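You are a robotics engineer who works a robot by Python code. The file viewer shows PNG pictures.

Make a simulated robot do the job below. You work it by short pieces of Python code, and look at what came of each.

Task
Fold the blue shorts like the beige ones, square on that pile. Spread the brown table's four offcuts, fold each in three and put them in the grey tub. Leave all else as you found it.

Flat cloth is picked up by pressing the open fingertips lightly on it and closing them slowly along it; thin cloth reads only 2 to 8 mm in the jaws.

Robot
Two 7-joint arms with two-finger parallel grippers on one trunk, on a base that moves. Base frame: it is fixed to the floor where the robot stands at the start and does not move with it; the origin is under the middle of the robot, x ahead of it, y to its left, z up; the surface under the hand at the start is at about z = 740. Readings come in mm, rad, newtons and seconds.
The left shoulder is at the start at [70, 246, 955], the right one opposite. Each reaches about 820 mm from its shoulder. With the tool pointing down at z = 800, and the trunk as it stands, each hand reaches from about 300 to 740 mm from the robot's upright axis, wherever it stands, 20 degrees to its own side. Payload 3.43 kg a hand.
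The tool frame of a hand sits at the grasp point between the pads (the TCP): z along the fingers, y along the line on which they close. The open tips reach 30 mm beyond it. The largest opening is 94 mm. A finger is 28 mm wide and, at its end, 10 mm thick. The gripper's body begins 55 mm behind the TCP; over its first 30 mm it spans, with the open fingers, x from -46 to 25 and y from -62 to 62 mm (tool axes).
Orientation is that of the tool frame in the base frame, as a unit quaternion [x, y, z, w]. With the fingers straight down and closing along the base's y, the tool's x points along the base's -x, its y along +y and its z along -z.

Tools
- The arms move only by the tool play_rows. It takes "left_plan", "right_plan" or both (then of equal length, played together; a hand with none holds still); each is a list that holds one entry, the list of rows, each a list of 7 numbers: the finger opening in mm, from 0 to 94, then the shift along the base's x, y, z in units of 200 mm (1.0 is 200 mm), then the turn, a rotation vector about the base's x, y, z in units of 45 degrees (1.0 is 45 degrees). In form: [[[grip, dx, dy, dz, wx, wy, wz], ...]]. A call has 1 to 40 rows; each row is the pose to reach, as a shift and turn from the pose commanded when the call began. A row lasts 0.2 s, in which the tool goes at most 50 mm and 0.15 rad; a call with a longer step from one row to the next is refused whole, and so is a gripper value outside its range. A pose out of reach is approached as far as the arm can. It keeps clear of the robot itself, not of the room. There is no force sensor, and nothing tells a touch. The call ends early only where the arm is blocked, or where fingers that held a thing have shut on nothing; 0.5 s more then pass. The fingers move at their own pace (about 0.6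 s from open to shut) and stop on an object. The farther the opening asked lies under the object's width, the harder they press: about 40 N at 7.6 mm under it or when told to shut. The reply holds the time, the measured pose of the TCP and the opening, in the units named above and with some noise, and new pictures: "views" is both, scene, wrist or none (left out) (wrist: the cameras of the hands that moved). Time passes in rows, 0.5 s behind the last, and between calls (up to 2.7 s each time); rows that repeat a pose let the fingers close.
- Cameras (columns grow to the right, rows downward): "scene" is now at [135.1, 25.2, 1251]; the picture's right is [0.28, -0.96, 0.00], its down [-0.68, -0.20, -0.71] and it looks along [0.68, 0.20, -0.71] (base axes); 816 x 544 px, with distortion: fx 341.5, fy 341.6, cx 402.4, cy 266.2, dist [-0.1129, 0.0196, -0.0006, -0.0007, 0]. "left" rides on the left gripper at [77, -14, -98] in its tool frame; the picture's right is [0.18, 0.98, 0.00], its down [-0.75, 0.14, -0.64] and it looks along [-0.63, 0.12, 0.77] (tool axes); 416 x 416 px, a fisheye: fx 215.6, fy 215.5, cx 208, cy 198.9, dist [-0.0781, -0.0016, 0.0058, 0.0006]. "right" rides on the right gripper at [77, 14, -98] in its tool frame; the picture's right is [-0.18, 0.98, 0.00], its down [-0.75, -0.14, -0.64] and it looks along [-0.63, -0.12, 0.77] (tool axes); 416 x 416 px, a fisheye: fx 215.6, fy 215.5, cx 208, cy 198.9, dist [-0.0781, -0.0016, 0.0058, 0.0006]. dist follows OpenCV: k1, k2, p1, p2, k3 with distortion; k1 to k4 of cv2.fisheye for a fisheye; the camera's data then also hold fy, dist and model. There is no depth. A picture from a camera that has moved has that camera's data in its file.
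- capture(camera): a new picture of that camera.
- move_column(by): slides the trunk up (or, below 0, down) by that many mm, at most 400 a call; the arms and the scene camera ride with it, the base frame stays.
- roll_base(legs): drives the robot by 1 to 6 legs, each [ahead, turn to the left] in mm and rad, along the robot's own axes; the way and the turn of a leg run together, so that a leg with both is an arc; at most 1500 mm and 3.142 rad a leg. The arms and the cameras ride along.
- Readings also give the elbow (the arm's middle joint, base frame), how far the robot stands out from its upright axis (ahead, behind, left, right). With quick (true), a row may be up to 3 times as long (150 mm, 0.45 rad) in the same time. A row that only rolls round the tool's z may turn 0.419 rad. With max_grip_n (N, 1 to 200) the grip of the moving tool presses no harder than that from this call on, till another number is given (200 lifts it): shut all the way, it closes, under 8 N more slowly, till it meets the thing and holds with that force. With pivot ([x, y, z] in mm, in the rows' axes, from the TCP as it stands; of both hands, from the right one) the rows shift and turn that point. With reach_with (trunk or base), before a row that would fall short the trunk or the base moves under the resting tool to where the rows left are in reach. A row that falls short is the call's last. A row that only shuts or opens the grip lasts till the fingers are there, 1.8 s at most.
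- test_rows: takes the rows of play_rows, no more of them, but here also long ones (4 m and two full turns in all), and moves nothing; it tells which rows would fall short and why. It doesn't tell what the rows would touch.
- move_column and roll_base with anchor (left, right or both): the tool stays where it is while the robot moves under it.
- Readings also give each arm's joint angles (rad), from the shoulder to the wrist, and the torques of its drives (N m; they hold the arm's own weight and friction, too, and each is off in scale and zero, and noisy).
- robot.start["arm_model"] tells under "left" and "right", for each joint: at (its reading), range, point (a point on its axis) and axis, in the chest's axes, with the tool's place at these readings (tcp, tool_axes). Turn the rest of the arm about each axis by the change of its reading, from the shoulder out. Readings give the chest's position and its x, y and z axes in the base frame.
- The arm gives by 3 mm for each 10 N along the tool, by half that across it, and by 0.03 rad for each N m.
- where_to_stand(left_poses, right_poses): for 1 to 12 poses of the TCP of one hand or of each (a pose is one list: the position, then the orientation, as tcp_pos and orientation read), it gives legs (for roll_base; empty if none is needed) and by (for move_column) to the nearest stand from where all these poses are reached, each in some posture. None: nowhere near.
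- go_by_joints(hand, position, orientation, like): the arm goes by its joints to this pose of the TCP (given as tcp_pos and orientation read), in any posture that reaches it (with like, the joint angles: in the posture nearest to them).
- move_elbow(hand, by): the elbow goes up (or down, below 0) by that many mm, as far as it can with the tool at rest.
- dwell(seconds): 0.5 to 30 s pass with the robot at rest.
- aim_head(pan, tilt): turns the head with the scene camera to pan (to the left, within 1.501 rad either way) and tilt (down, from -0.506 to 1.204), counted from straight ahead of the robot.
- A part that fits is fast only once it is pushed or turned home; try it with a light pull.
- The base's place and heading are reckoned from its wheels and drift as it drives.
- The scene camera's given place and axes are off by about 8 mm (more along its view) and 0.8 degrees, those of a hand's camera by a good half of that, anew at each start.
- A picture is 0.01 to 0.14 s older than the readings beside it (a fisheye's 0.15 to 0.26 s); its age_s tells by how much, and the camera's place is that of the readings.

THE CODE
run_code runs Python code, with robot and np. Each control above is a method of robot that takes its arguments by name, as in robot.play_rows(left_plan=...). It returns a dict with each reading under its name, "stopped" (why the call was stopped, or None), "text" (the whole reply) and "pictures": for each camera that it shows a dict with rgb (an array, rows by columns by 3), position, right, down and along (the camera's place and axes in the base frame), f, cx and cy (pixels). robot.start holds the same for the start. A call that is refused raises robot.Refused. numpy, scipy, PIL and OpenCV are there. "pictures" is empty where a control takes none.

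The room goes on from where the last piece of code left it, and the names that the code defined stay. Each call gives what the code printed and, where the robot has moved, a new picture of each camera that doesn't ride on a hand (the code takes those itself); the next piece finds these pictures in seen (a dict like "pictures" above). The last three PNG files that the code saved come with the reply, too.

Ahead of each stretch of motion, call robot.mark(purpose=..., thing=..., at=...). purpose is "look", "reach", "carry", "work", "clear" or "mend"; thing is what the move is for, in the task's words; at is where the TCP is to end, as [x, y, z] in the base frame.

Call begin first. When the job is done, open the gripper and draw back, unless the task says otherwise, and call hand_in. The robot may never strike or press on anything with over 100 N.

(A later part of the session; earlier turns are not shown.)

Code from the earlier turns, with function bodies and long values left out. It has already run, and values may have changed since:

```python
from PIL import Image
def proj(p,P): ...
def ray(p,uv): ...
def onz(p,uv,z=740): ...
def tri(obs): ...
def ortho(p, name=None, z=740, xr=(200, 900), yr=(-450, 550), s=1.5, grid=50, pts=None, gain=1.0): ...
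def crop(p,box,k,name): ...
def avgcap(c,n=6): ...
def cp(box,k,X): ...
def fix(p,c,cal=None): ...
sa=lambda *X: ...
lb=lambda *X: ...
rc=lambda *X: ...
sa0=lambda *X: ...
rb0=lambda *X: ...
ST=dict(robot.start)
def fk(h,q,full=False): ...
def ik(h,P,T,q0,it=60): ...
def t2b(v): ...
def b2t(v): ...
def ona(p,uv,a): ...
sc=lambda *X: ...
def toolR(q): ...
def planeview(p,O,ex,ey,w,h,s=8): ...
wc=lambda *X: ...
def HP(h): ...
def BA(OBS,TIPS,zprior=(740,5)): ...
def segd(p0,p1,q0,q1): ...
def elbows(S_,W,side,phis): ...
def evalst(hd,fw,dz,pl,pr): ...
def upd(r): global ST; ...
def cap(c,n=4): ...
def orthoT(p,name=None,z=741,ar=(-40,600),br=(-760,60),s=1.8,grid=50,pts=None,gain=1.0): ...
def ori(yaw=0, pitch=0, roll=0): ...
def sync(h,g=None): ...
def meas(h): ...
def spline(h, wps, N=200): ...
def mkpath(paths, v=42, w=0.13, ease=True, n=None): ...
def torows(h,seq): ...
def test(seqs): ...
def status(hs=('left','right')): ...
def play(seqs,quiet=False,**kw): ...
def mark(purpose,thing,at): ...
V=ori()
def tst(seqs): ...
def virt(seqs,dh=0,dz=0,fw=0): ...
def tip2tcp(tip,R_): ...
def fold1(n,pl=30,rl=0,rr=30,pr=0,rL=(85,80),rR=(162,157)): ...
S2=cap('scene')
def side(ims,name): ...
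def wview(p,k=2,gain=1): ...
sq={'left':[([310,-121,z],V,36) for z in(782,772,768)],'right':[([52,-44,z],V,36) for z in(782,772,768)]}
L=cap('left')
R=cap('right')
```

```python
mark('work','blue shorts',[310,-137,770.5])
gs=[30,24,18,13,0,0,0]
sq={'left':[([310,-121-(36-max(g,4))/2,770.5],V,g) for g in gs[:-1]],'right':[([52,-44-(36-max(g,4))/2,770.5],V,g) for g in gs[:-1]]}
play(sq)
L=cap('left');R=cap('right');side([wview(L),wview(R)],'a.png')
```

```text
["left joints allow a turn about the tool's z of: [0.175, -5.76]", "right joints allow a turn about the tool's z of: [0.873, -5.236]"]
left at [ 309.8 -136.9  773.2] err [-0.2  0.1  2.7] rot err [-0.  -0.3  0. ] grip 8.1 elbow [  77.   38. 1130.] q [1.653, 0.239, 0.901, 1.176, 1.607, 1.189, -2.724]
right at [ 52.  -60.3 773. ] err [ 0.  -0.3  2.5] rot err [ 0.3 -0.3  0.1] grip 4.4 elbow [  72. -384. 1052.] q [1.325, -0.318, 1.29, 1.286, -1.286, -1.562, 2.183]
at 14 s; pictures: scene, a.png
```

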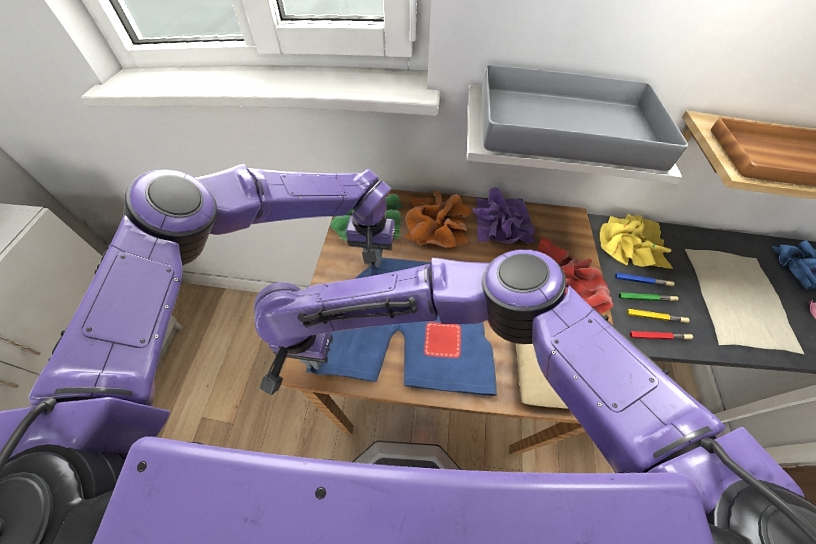

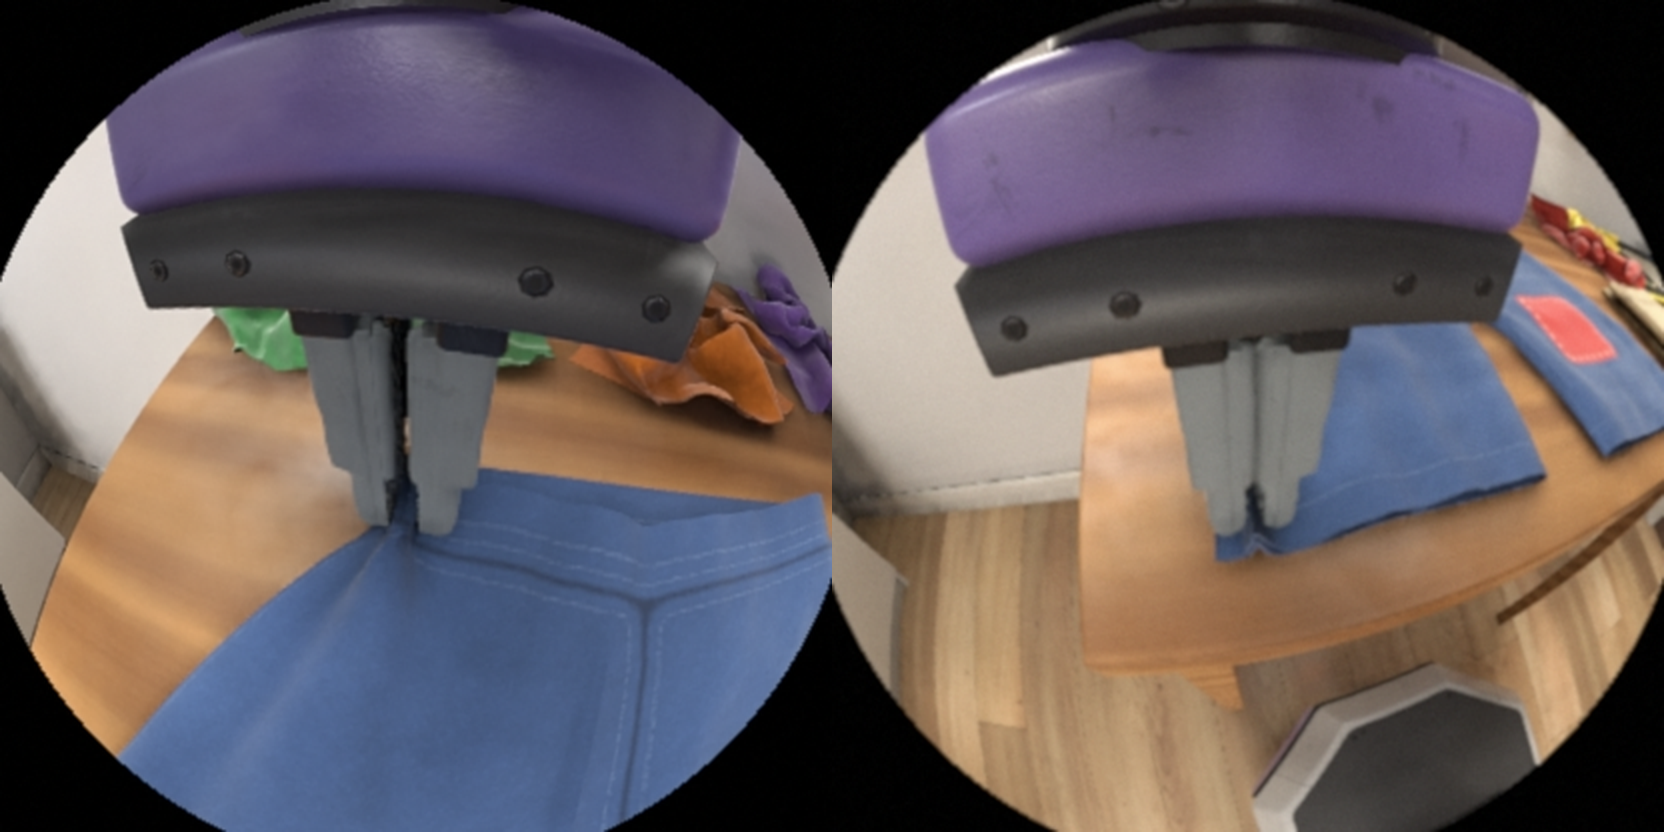

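```python
S=cap('scene')
side([orthoT(S,z=745,ar=(0,380),br=(-480,20),s=2,grid=20),orthoT(L,z=745,ar=(0,380),br=(-300,0),s=2,grid=20)],'a.png')
```

```text
at 14 s; pictures: a.png
```

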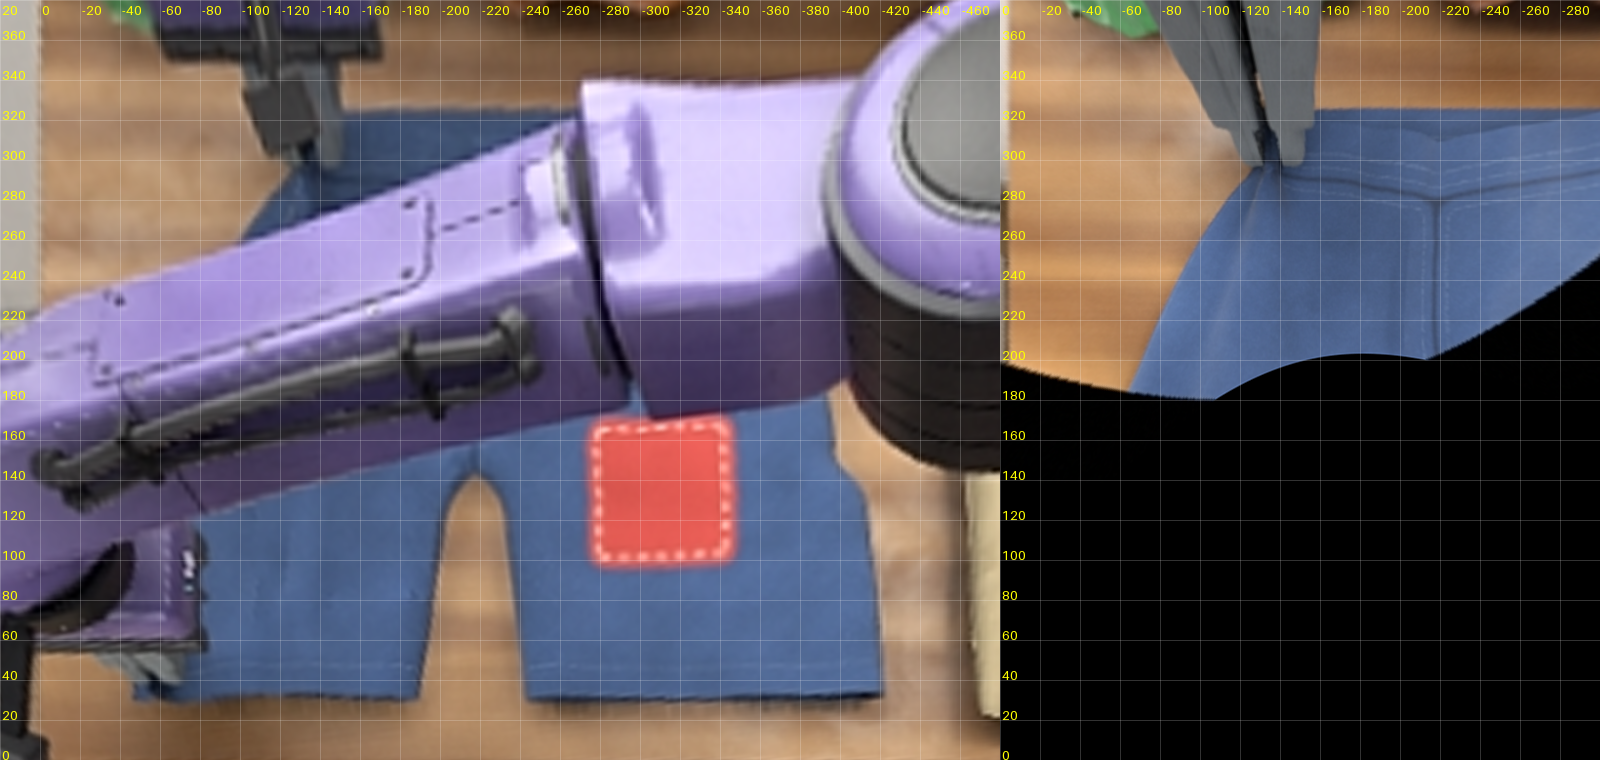

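```python
BC=-217.5; TL=29; ZT=742
f=fold1(16,30,12,30,-18,rL=(80,76),rR=(157,152))
print(tst(f))
mark('work','blue shorts',f['left'][13][0])
play({h:s[:14] for h,s in f.items()})
S=cap('scene');L=cap('left');R=cap('right');side([wview(L),wview(R)],'a.png')
orthoT(S,'b.png',z=748,ar=(0,380),br=(-520,-100),s=3,grid=20)
```

```text
every row is in reach
["left joints allow a turn about the tool's z of: [1.047, -6.109]", "right joints allow a turn about the tool's z of: [1.571, -4.538]"]
left at [ 298.2 -295.3  811.4] err [-1.  -2.4  0. ] rot err [-0.2  0.4 -0. ] grip 7.8 elbow [  74.  -87. 1169.] q [1.801, -0.197, 0.819, 1.276, 1.211, 1.138, -2.005]
right at [  61.  -372.1  838.5] err [ 1.2 -1.3 -0. ] rot err [ 0.2 -0.1 -0.1] grip 4.4 elbow [ -22. -756. 1060.] q [1.124, 1.119, 1.621, 2.272, -1.124, -1.321, 1.41]
at 17 s; pictures: scene, a.png, b.png
```

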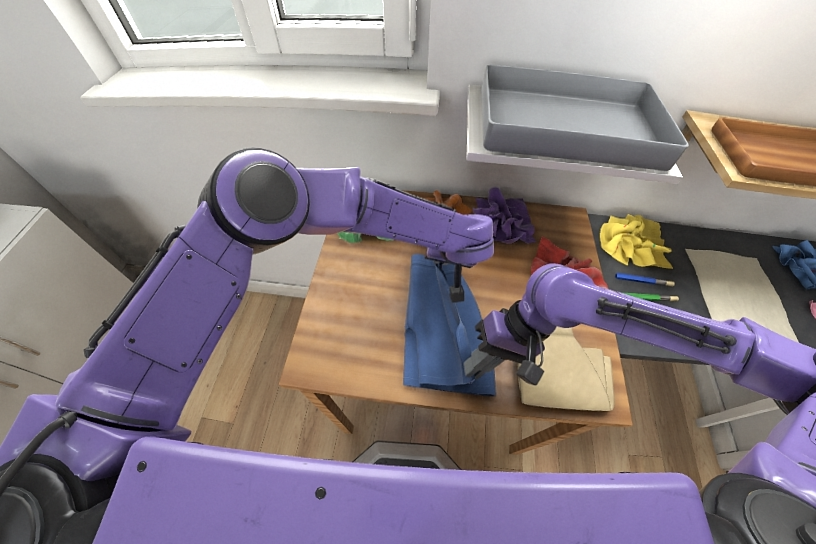

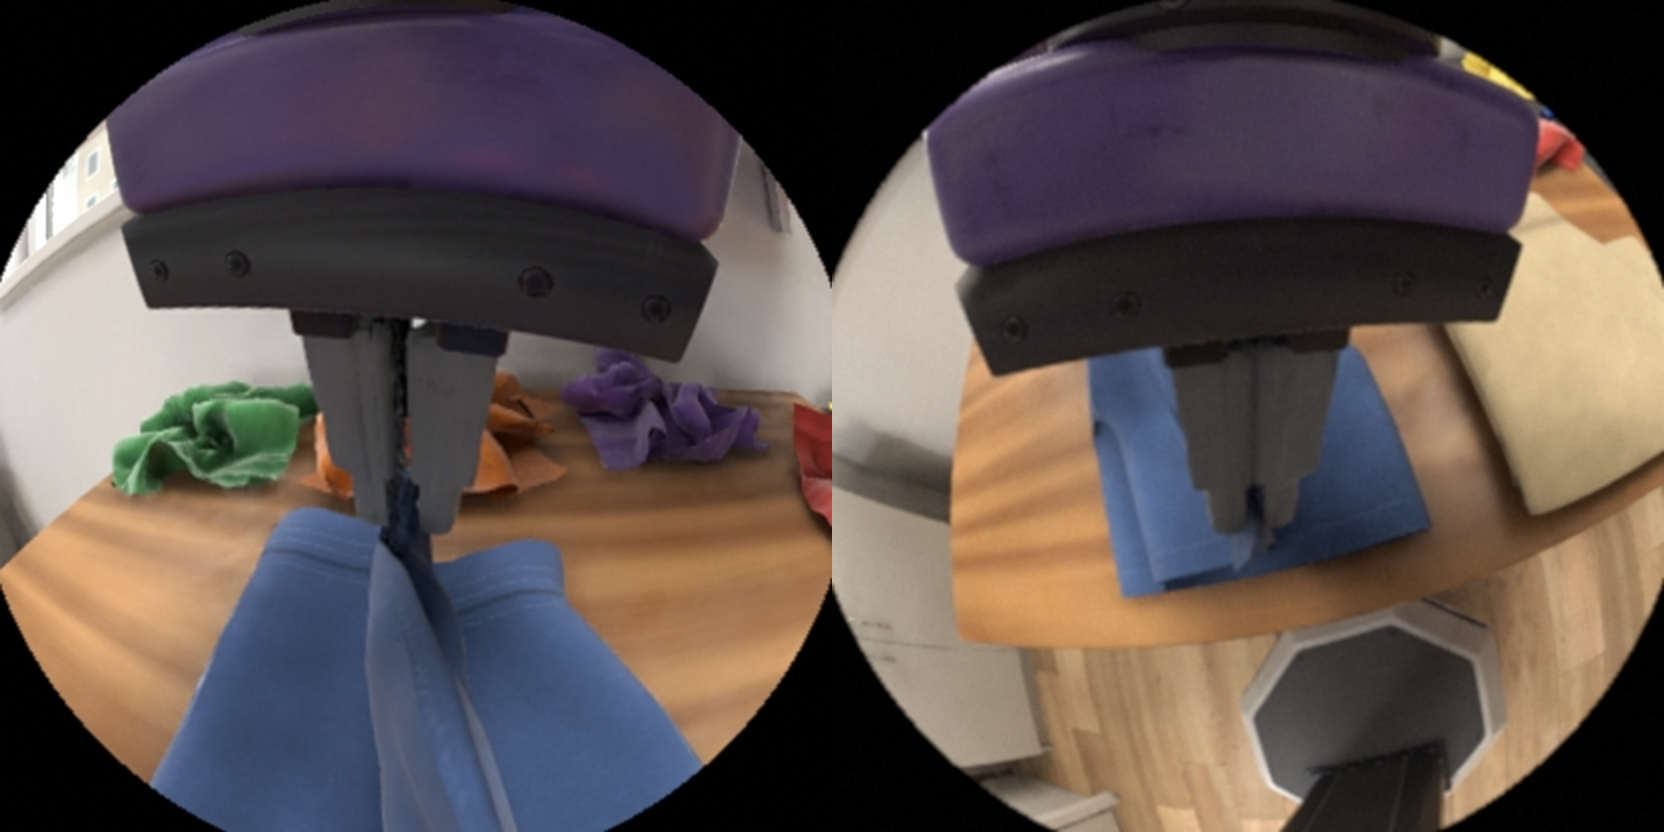

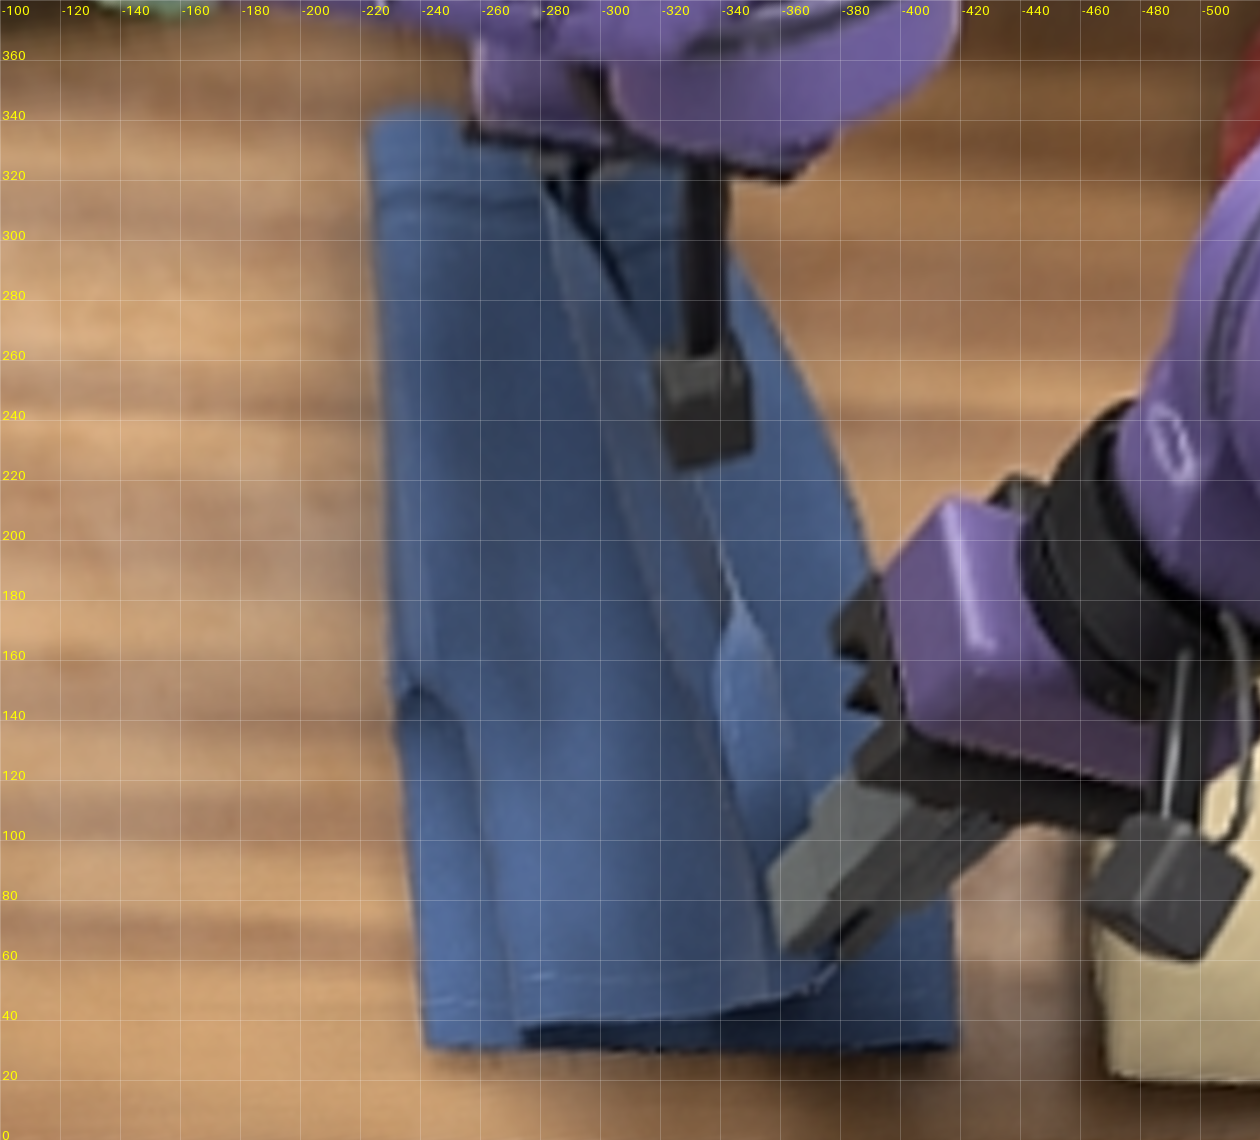

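```python
OL=ori(0,32,22);OR=ori(0,-24,38)
eL=tip2tcp([308,-292,762],OL);eR=tip2tcp([50,-367,760],OR)
sq=mkpath({'left':[(eL,OL,0)],'right':[(eR,OR,0)]},v=22,w=.08)
# release: open a little and draw back up and outward
rel={'left':[(eL+[0,-3,2],OL,22),(eL+[0,-10,7],OL,30),(eL+[0,-22,20],OL,30),(eL+[-5,-30,45],OL,30)],
     'right':[(eR+[0,-3,3],OR,22),(eR+[0,-10,9],OR,30),(eR+[2,-22,22],OR,30),(eR+[12,-32,45],OR,30)]}
al={h:sq[h]+rel[h] for h in sq}
print(len(sq['left']),tst(al))
```

```text
5 every row is in reach
at 17 s; pictures: scene
```

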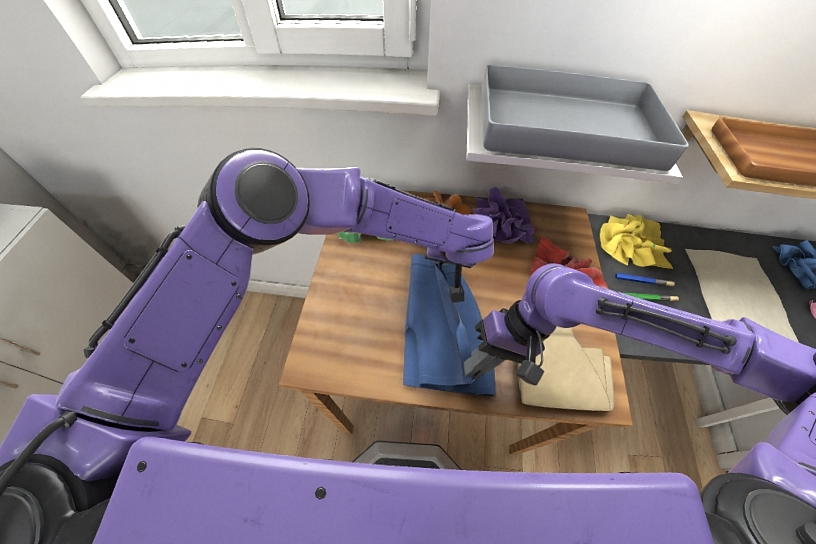

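```python
mark('work','blue shorts',eL)
play(sq,quiet=True)
mark('clear','blue shorts',rel['left'][-1][0])
play(rel)
S=cap('scene');L=cap('left');R=cap('right');side([wview(L),wview(R)],'a.png')
orthoT(S,'b.png',z=750,ar=(0,380),br=(-520,-100),s=3,grid=20)
```

```text
["left joints allow a turn about the tool's z of: [0.873, -5.934]", "right joints allow a turn about the tool's z of: [3.665, -4.189]"]
["left joints allow a turn about the tool's z of: [0.873, -5.934]", "right joints allow a turn about the tool's z of: [1.396, -4.014]"]
left at [ 288.  -332.4  829.7] err [ 0.3 -1.2 -0.1] rot err [ 0.4 -0.2  0.1] grip 30.0 elbow [  66. -126. 1142.] q [1.698, -0.333, 0.927, 1.138, 0.894, 1.51, -2.159]
right at [  74.  -416.5  825.6] err [ 0.2 -1.2 -0.3] rot err [ 0.1  0.1 -0.2] grip 30.3 elbow [ -52. -772. 1059.] q [0.986, 1.223, 1.702, 2.096, -0.778, -1.351, 0.929]
at 20 s; pictures: scene, a.png, b.png
```

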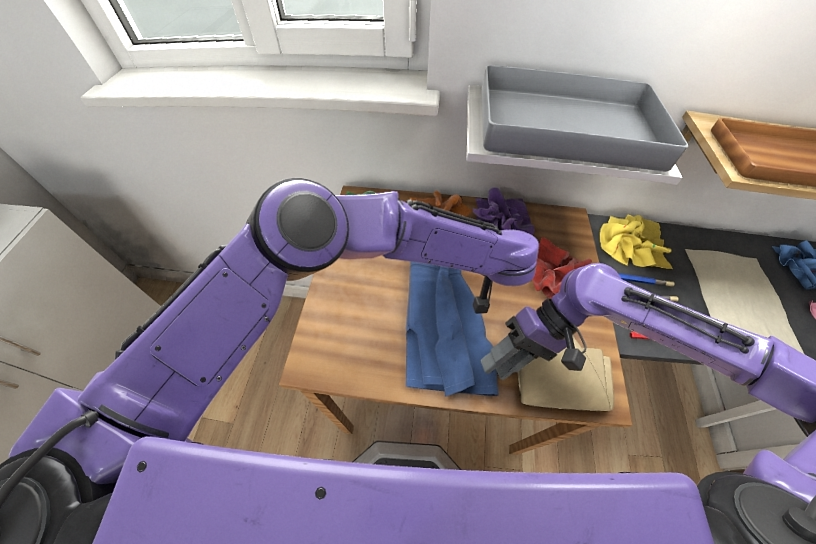

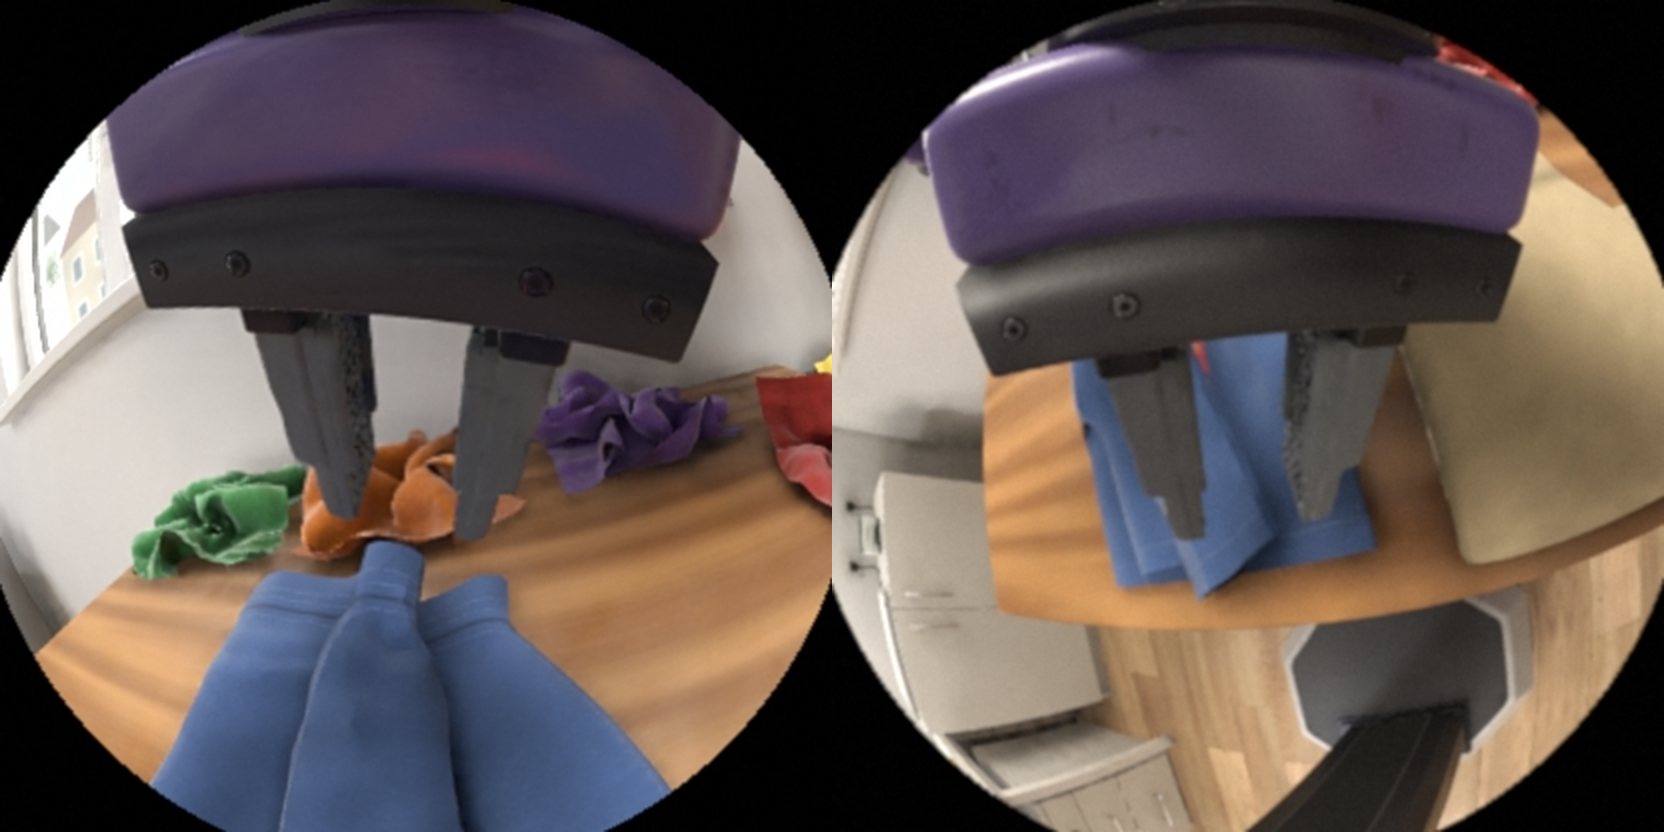

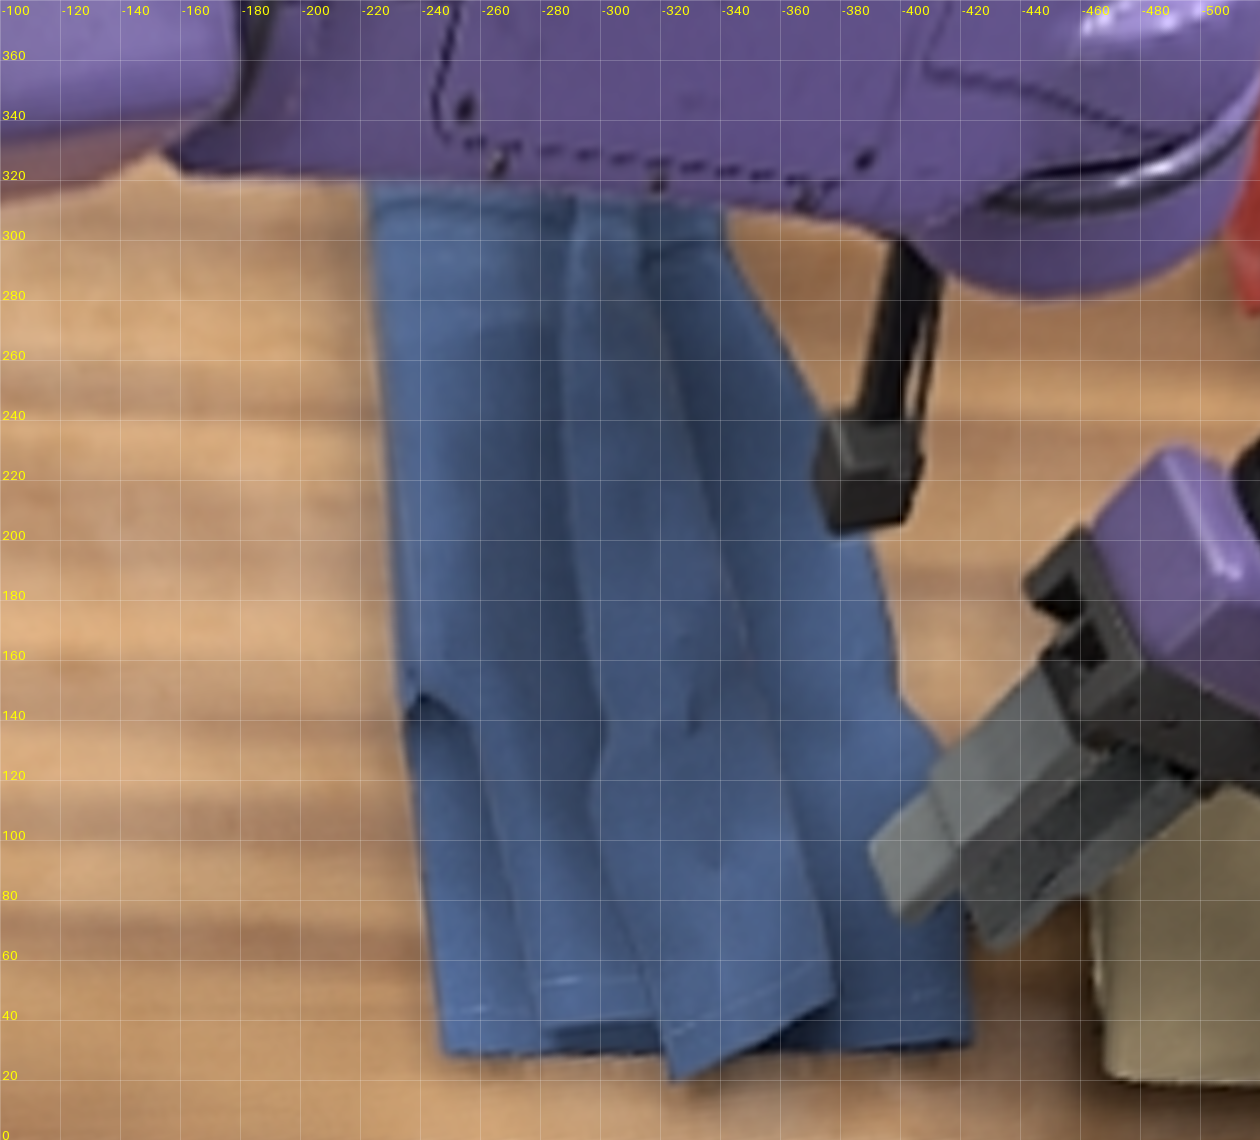

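```python
S=cap('scene',8);L=cap('left',8);R=cap('right',8)
crop(S,(395,250,515,410),8,'a.png')
def wcrop(p,box,k,name,gain=1.3):
    # box in the turned picture (416 px)
    im=Image.fromarray(np.clip(p['rgb'][::-1,::-1].astype(float)*gain,0,255).astype(np.uint8)).crop(box); im=im.resize((im.width*k,im.height*k),Image.LANCZOS)
    if name: im.save(name)
    return im
def wp(box,k,X): return (415-(box[0]+X[0]/k-.5),415-(box[1]+X[1]/k-.5))
wcrop(L,(70,250,340,416),5,'b.png',1.6);wcrop(R,(110,160,290,310),8,'c.png',1.4)
```

```text
at 20 s; pictures: a.png, b.png, c.png
```

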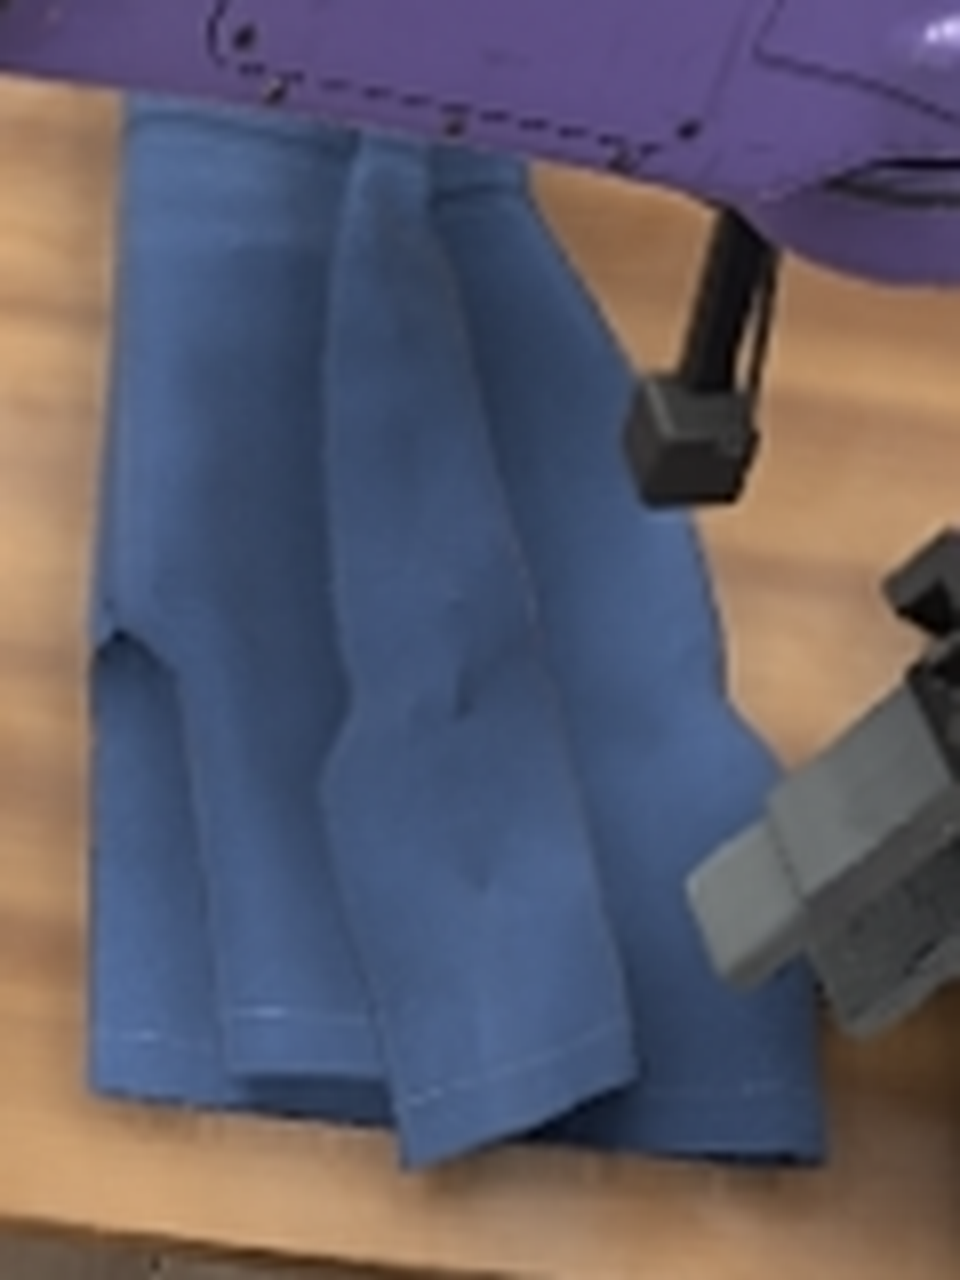

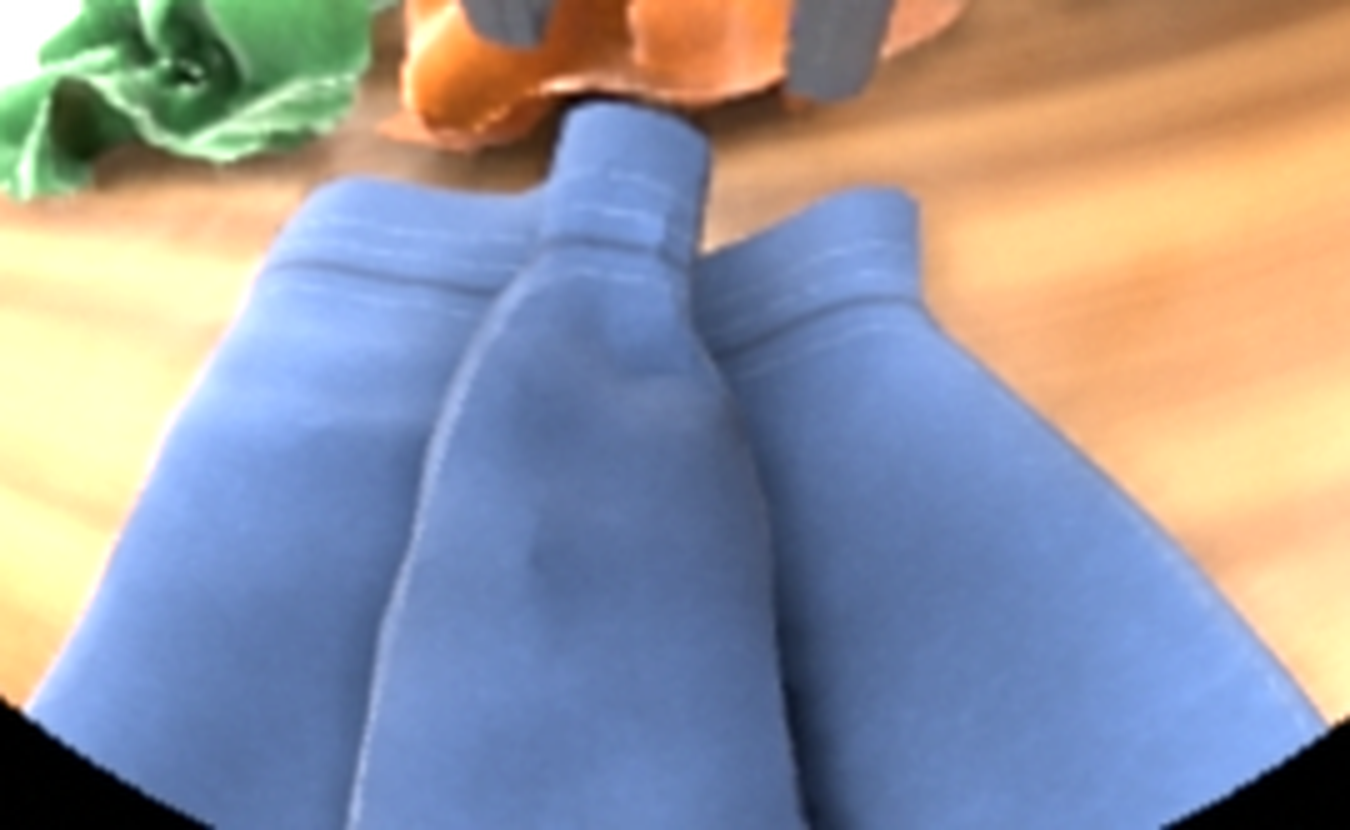

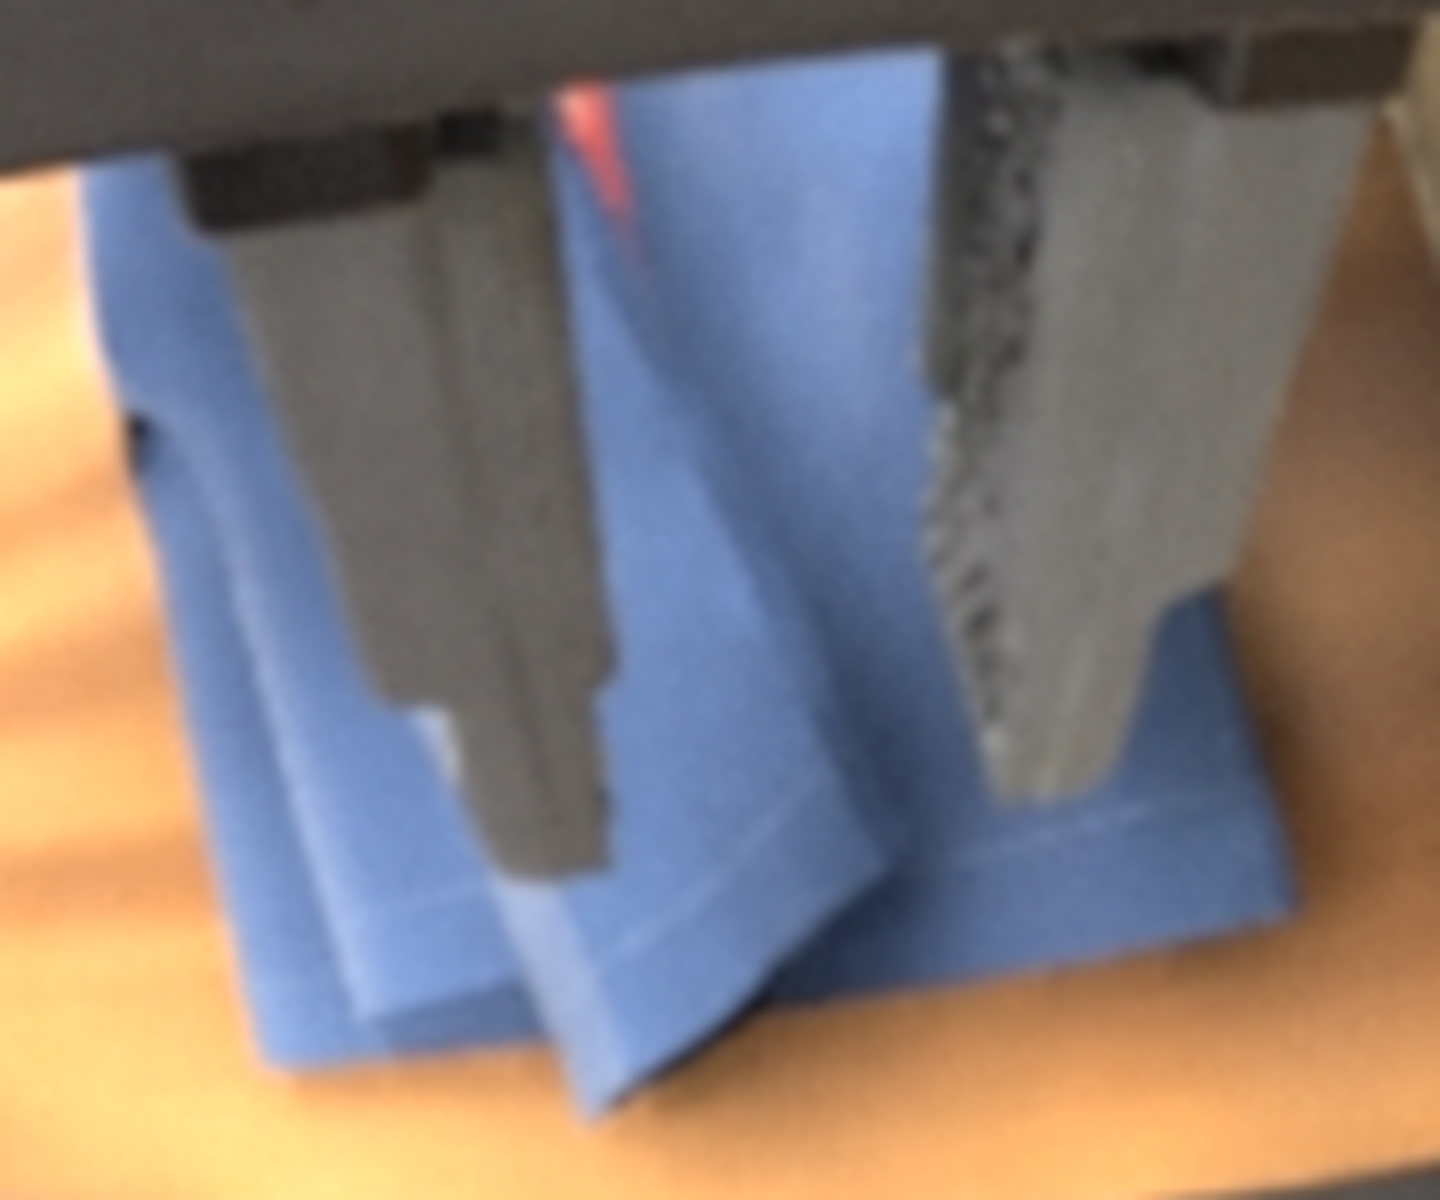

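```python
s_=lambda *X:cp((395,250),8,X); l_=lambda *X:wp((70,250),5,X); r_=lambda *X:wp((110,160),8,X)
def T3(*obs):
    X,e=tri(list(obs)); return b2t(X).round(1),e
print('flap corner',T3((S,s_(408,1170)),(R,r_(592,1122))))
print('crease hem',T3((S,s_(635,1078)),(R,r_(885,868))))
print('top inseam',T3((S,s_(232,1078)),(R,r_(362,1020))))
print('low inseam',T3((S,s_(90,1088)),(R,r_(272,1070))))
print('low outer',T3((S,s_(828,1162)),(R,r_(1298,908))))
print('crotch',T3((S,s_(118,632)),(R,r_(135,415))))
print('waist seam fold',T3((S,s_(125,122)),(L,l_(258,272))))
print('waist seam low R',T3((S,s_(527,188)),(L,l_(922,303))))
# flap edge: match curves
def curve_tri(pa,ca,pb,cb):
    out=[]
    cb=np.array(cb,float); t=np.linspace(0,len(cb)-1,200); cb=np.c_[np.interp(t,range(len(cb)),cb[:,0]),np.interp(t,range(len(cb)),cb[:,1])]
    for u in ca:
        best=min(((tri([(pa,u),(pb,v)])) for v in cb[::2]),key=lambda z:z[1][0]); out.append((b2t(best[0]).round(),best[1][0]))
    return out
print(curve_tri(L,[l_(540,245),l_(470,355),l_(425,470),l_(385,620),l_(352,800)],S,[s_(362,135),s_(335,250),s_(325,380),s_(330,560),s_(350,700)]))
for z in (755,765,775): print(z,[b2t(onz(L,u,z)[0]).round()[:2] for u in (l_(540,245),l_(425,470),l_(352,800),l_(570,110),l_(708,140),l_(697,265))],[b2t(onz(S,u,z)[0]).round()[:2] for u in (s_(362,135),s_(325,380),s_(330,560),s_(428,150))])
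```

```text
flap corner (array([  20.2, -324.8,  748.9]), [0.7, 0.7])
crease hem (array([  48.3, -377.7,  750.2]), [0.9, 0.9])
top inseam (array([  37.5, -281.2,  748. ]), [0.9, 0.9])
low inseam (array([  31. , -247.8,  741.3]), [0.7, 0.7])
low outer (array([  34.3, -425.3,  745.3]), [0.9, 0.9])
crotch (array([ 148.6, -240.3,  749.2]), [0.1, 0.1])
waist seam fold (array([ 302.4, -224.7,  762.8]), [2.1, 2.1])
waist seam low R (array([ 306.8, -343.1,  741.1]), [0.8, 0.8])
[(array([ 297., -292.,  772.]), 0.3), (array([ 272., -289.,  773.]), 0.3), (array([ 252., -287.,  769.]), 0.0), (array([ 228., -288.,  764.]), 0.3), (array([ 202., -290.,  760.]), 0.2)]
755 [array([ 321., -278.]), array([ 263., -276.]), array([ 204., -286.]), array([ 371., -270.]), array([ 350., -305.]), array([ 310., -309.])] [array([ 309., -292.]), array([ 227., -288.]), array([ 173., -294.]), array([ 307., -312.])]
765 [array([ 307., -286.]), array([ 255., -284.]), array([ 201., -294.]), array([ 353., -279.]), array([ 333., -310.]), array([ 297., -314.])] [array([ 303., -292.]), array([ 222., -288.]), array([ 169., -293.]), array([ 300., -311.])]
775 [array([ 293., -294.]), array([ 247., -292.]), array([ 198., -301.]), array([ 334., -287.]), array([ 317., -316.]), array([ 284., -319.])] [array([ 296., -292.]), array([ 216., -287.]), array([ 164., -293.]), array([ 293., -310.])]
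at 20 s; pictures: none, as the robot has not moved
```

```python
TL=30
def padtcp(Q,O,g,sgn=1): return np.array(Q,float)-O[:,2]*TL-O[:,1]*sgn*g/2
O=ori(0,0,-50); g=36
e0=padtcp([245,-268,775],O,g); e1=padtcp([245,-281,758],O,g); e2=padtcp([245,-300,757],O,g)
sq=mkpath({'left':[([262,-275,832],ori(0,8,-35),g),(e0,O,g)]})
s2={'left':[(e1,O,g),((e1+e2)/2,O,g),(e2,O,g)]}
al={'left':sq['left']+s2['left']}
print(len(al['left']),tst(al))
mark('mend','blue shorts',e2)
play(al)
S=cap('scene');L=cap('left');R=cap('right');side([wview(L),wview(R)],'a.png')
wcrop(L,(110,150,330,370),5,'b.png',1.3)
```

```text
15 every row is in reach
["left joints allow a turn about the tool's z of: [0.0, -6.283]"]
left at [ 245.4 -289.4  789.9] err [ 0.4 -0.8 -0.2] rot err [-0.  -0.  -0.2] grip 35.9 elbow [  30.   95. 1008.] q [1.121, 0.475, 1.574, 1.412, 1.765, 0.838, -2.892]
at 24 s; pictures: scene, a.png, b.png
```

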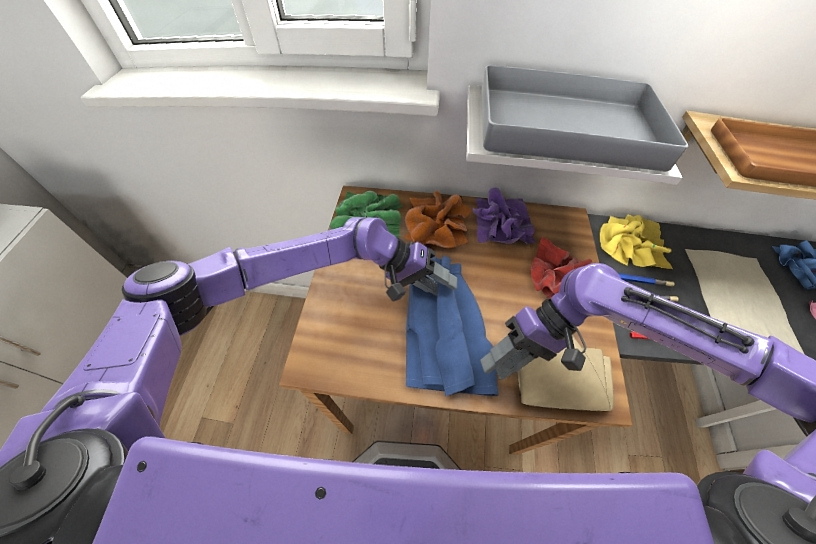

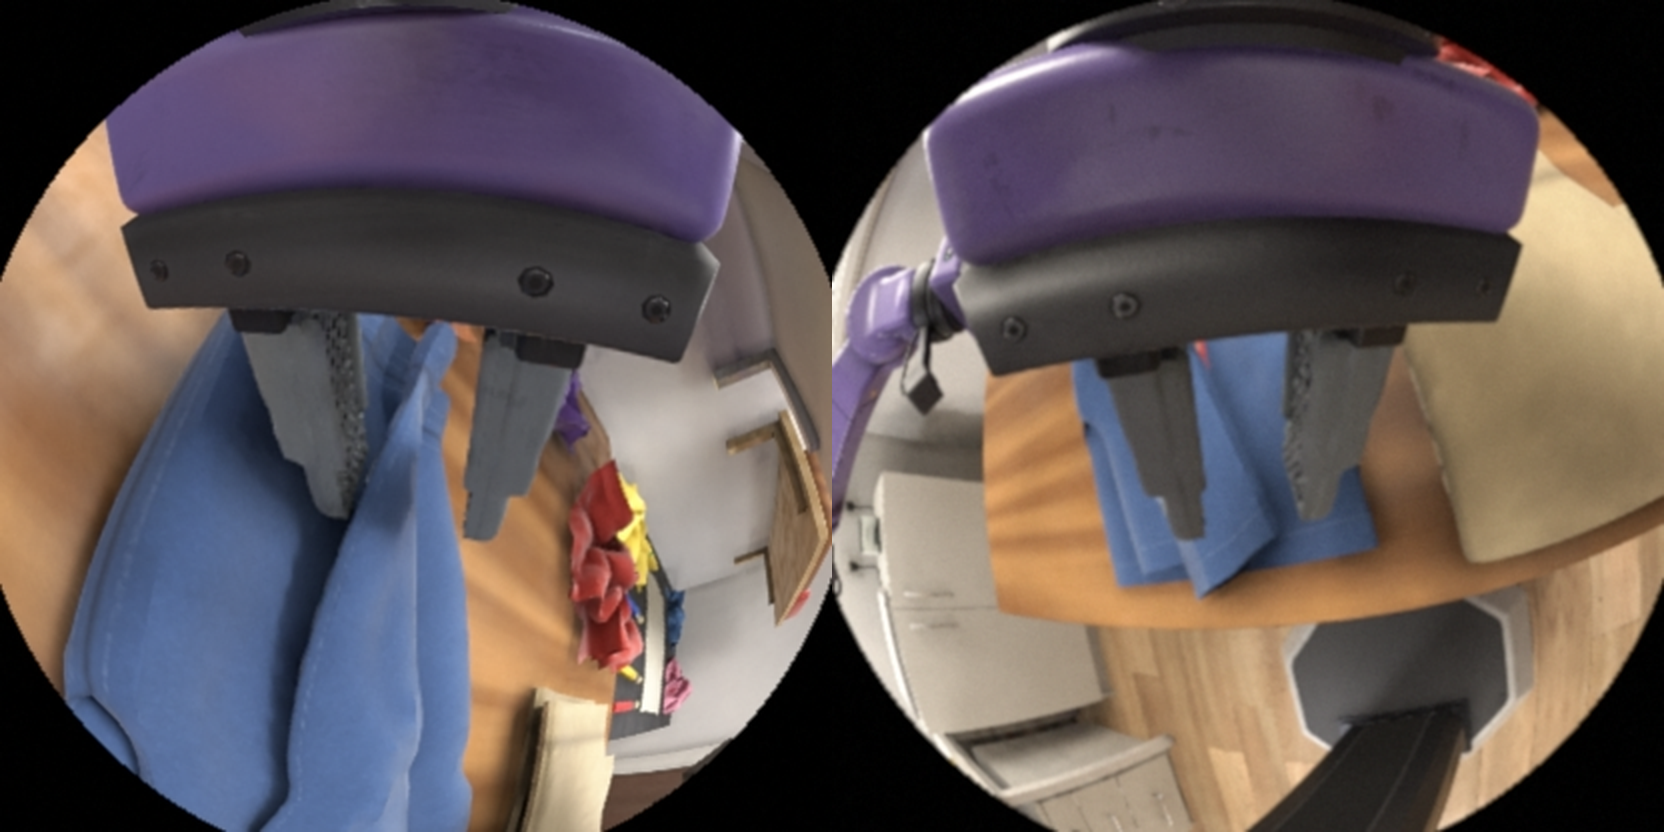

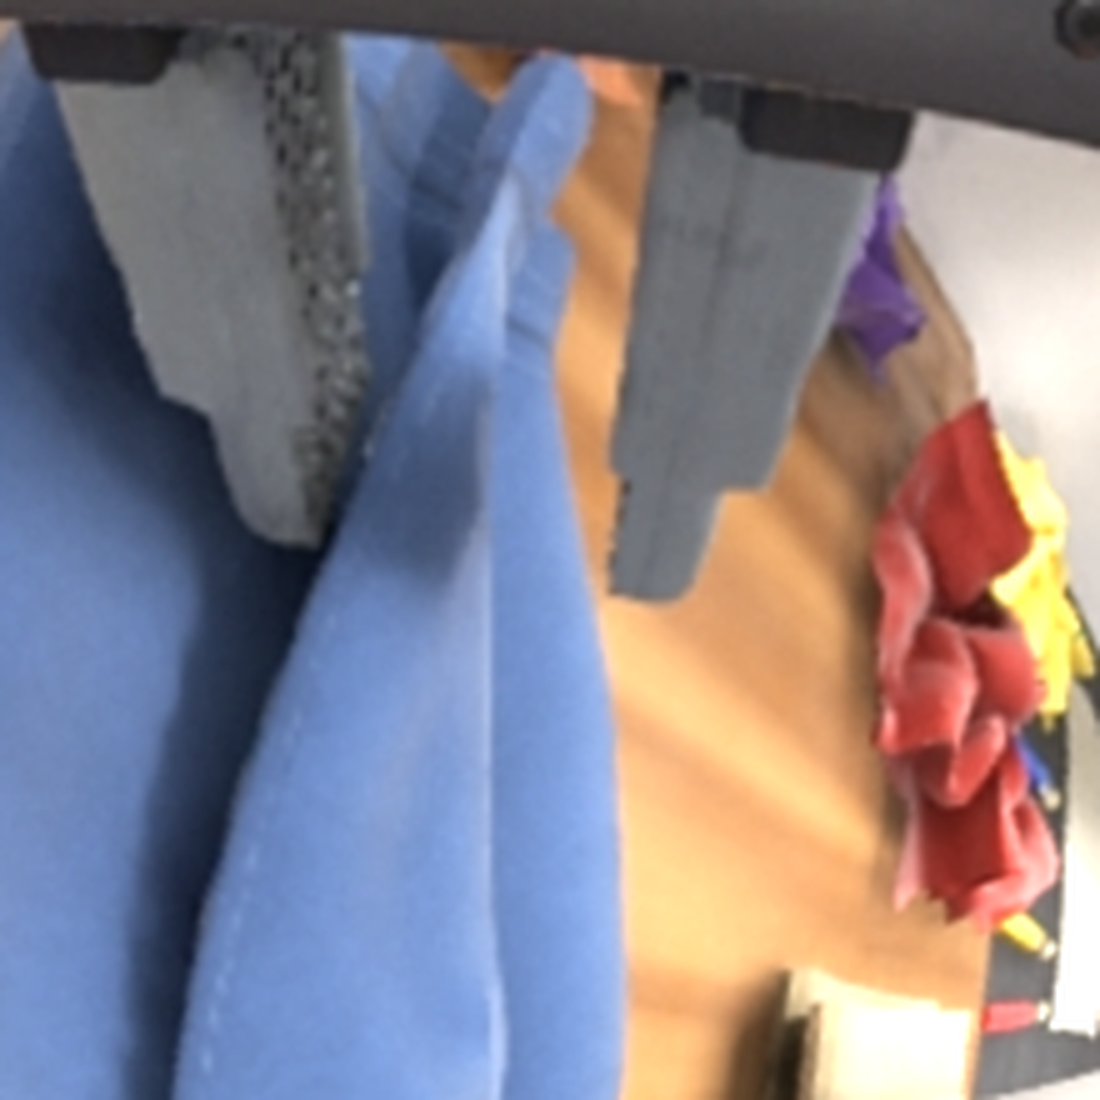

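```python
e3=padtcp([245,-303,753.5],O,g); e4=padtcp([245,-313,753.5],O,g)
mark('mend','blue shorts',e4)
play({'left':[(e3,O,g),(e4,O,g)]})
S=cap('scene');L=cap('left')
wcrop(L,(110,150,330,370),5,'b.png',1.3)
orthoT(S,'a.png',z=752,ar=(0,380),br=(-520,-100),s=3,grid=20)
```

```text
["left joints allow a turn about the tool's z of: [0.0, -6.283]"]
left at [ 245.5 -302.6  787.1] err [ 0.5 -1.   0.5] rot err [-0.  -0.  -0.2] grip 35.9 elbow [  34.   85. 1006.] q [1.119, 0.436, 1.569, 1.386, 1.758, 0.826, -2.875]
at 25 s; pictures: scene, b.png, a.png
```

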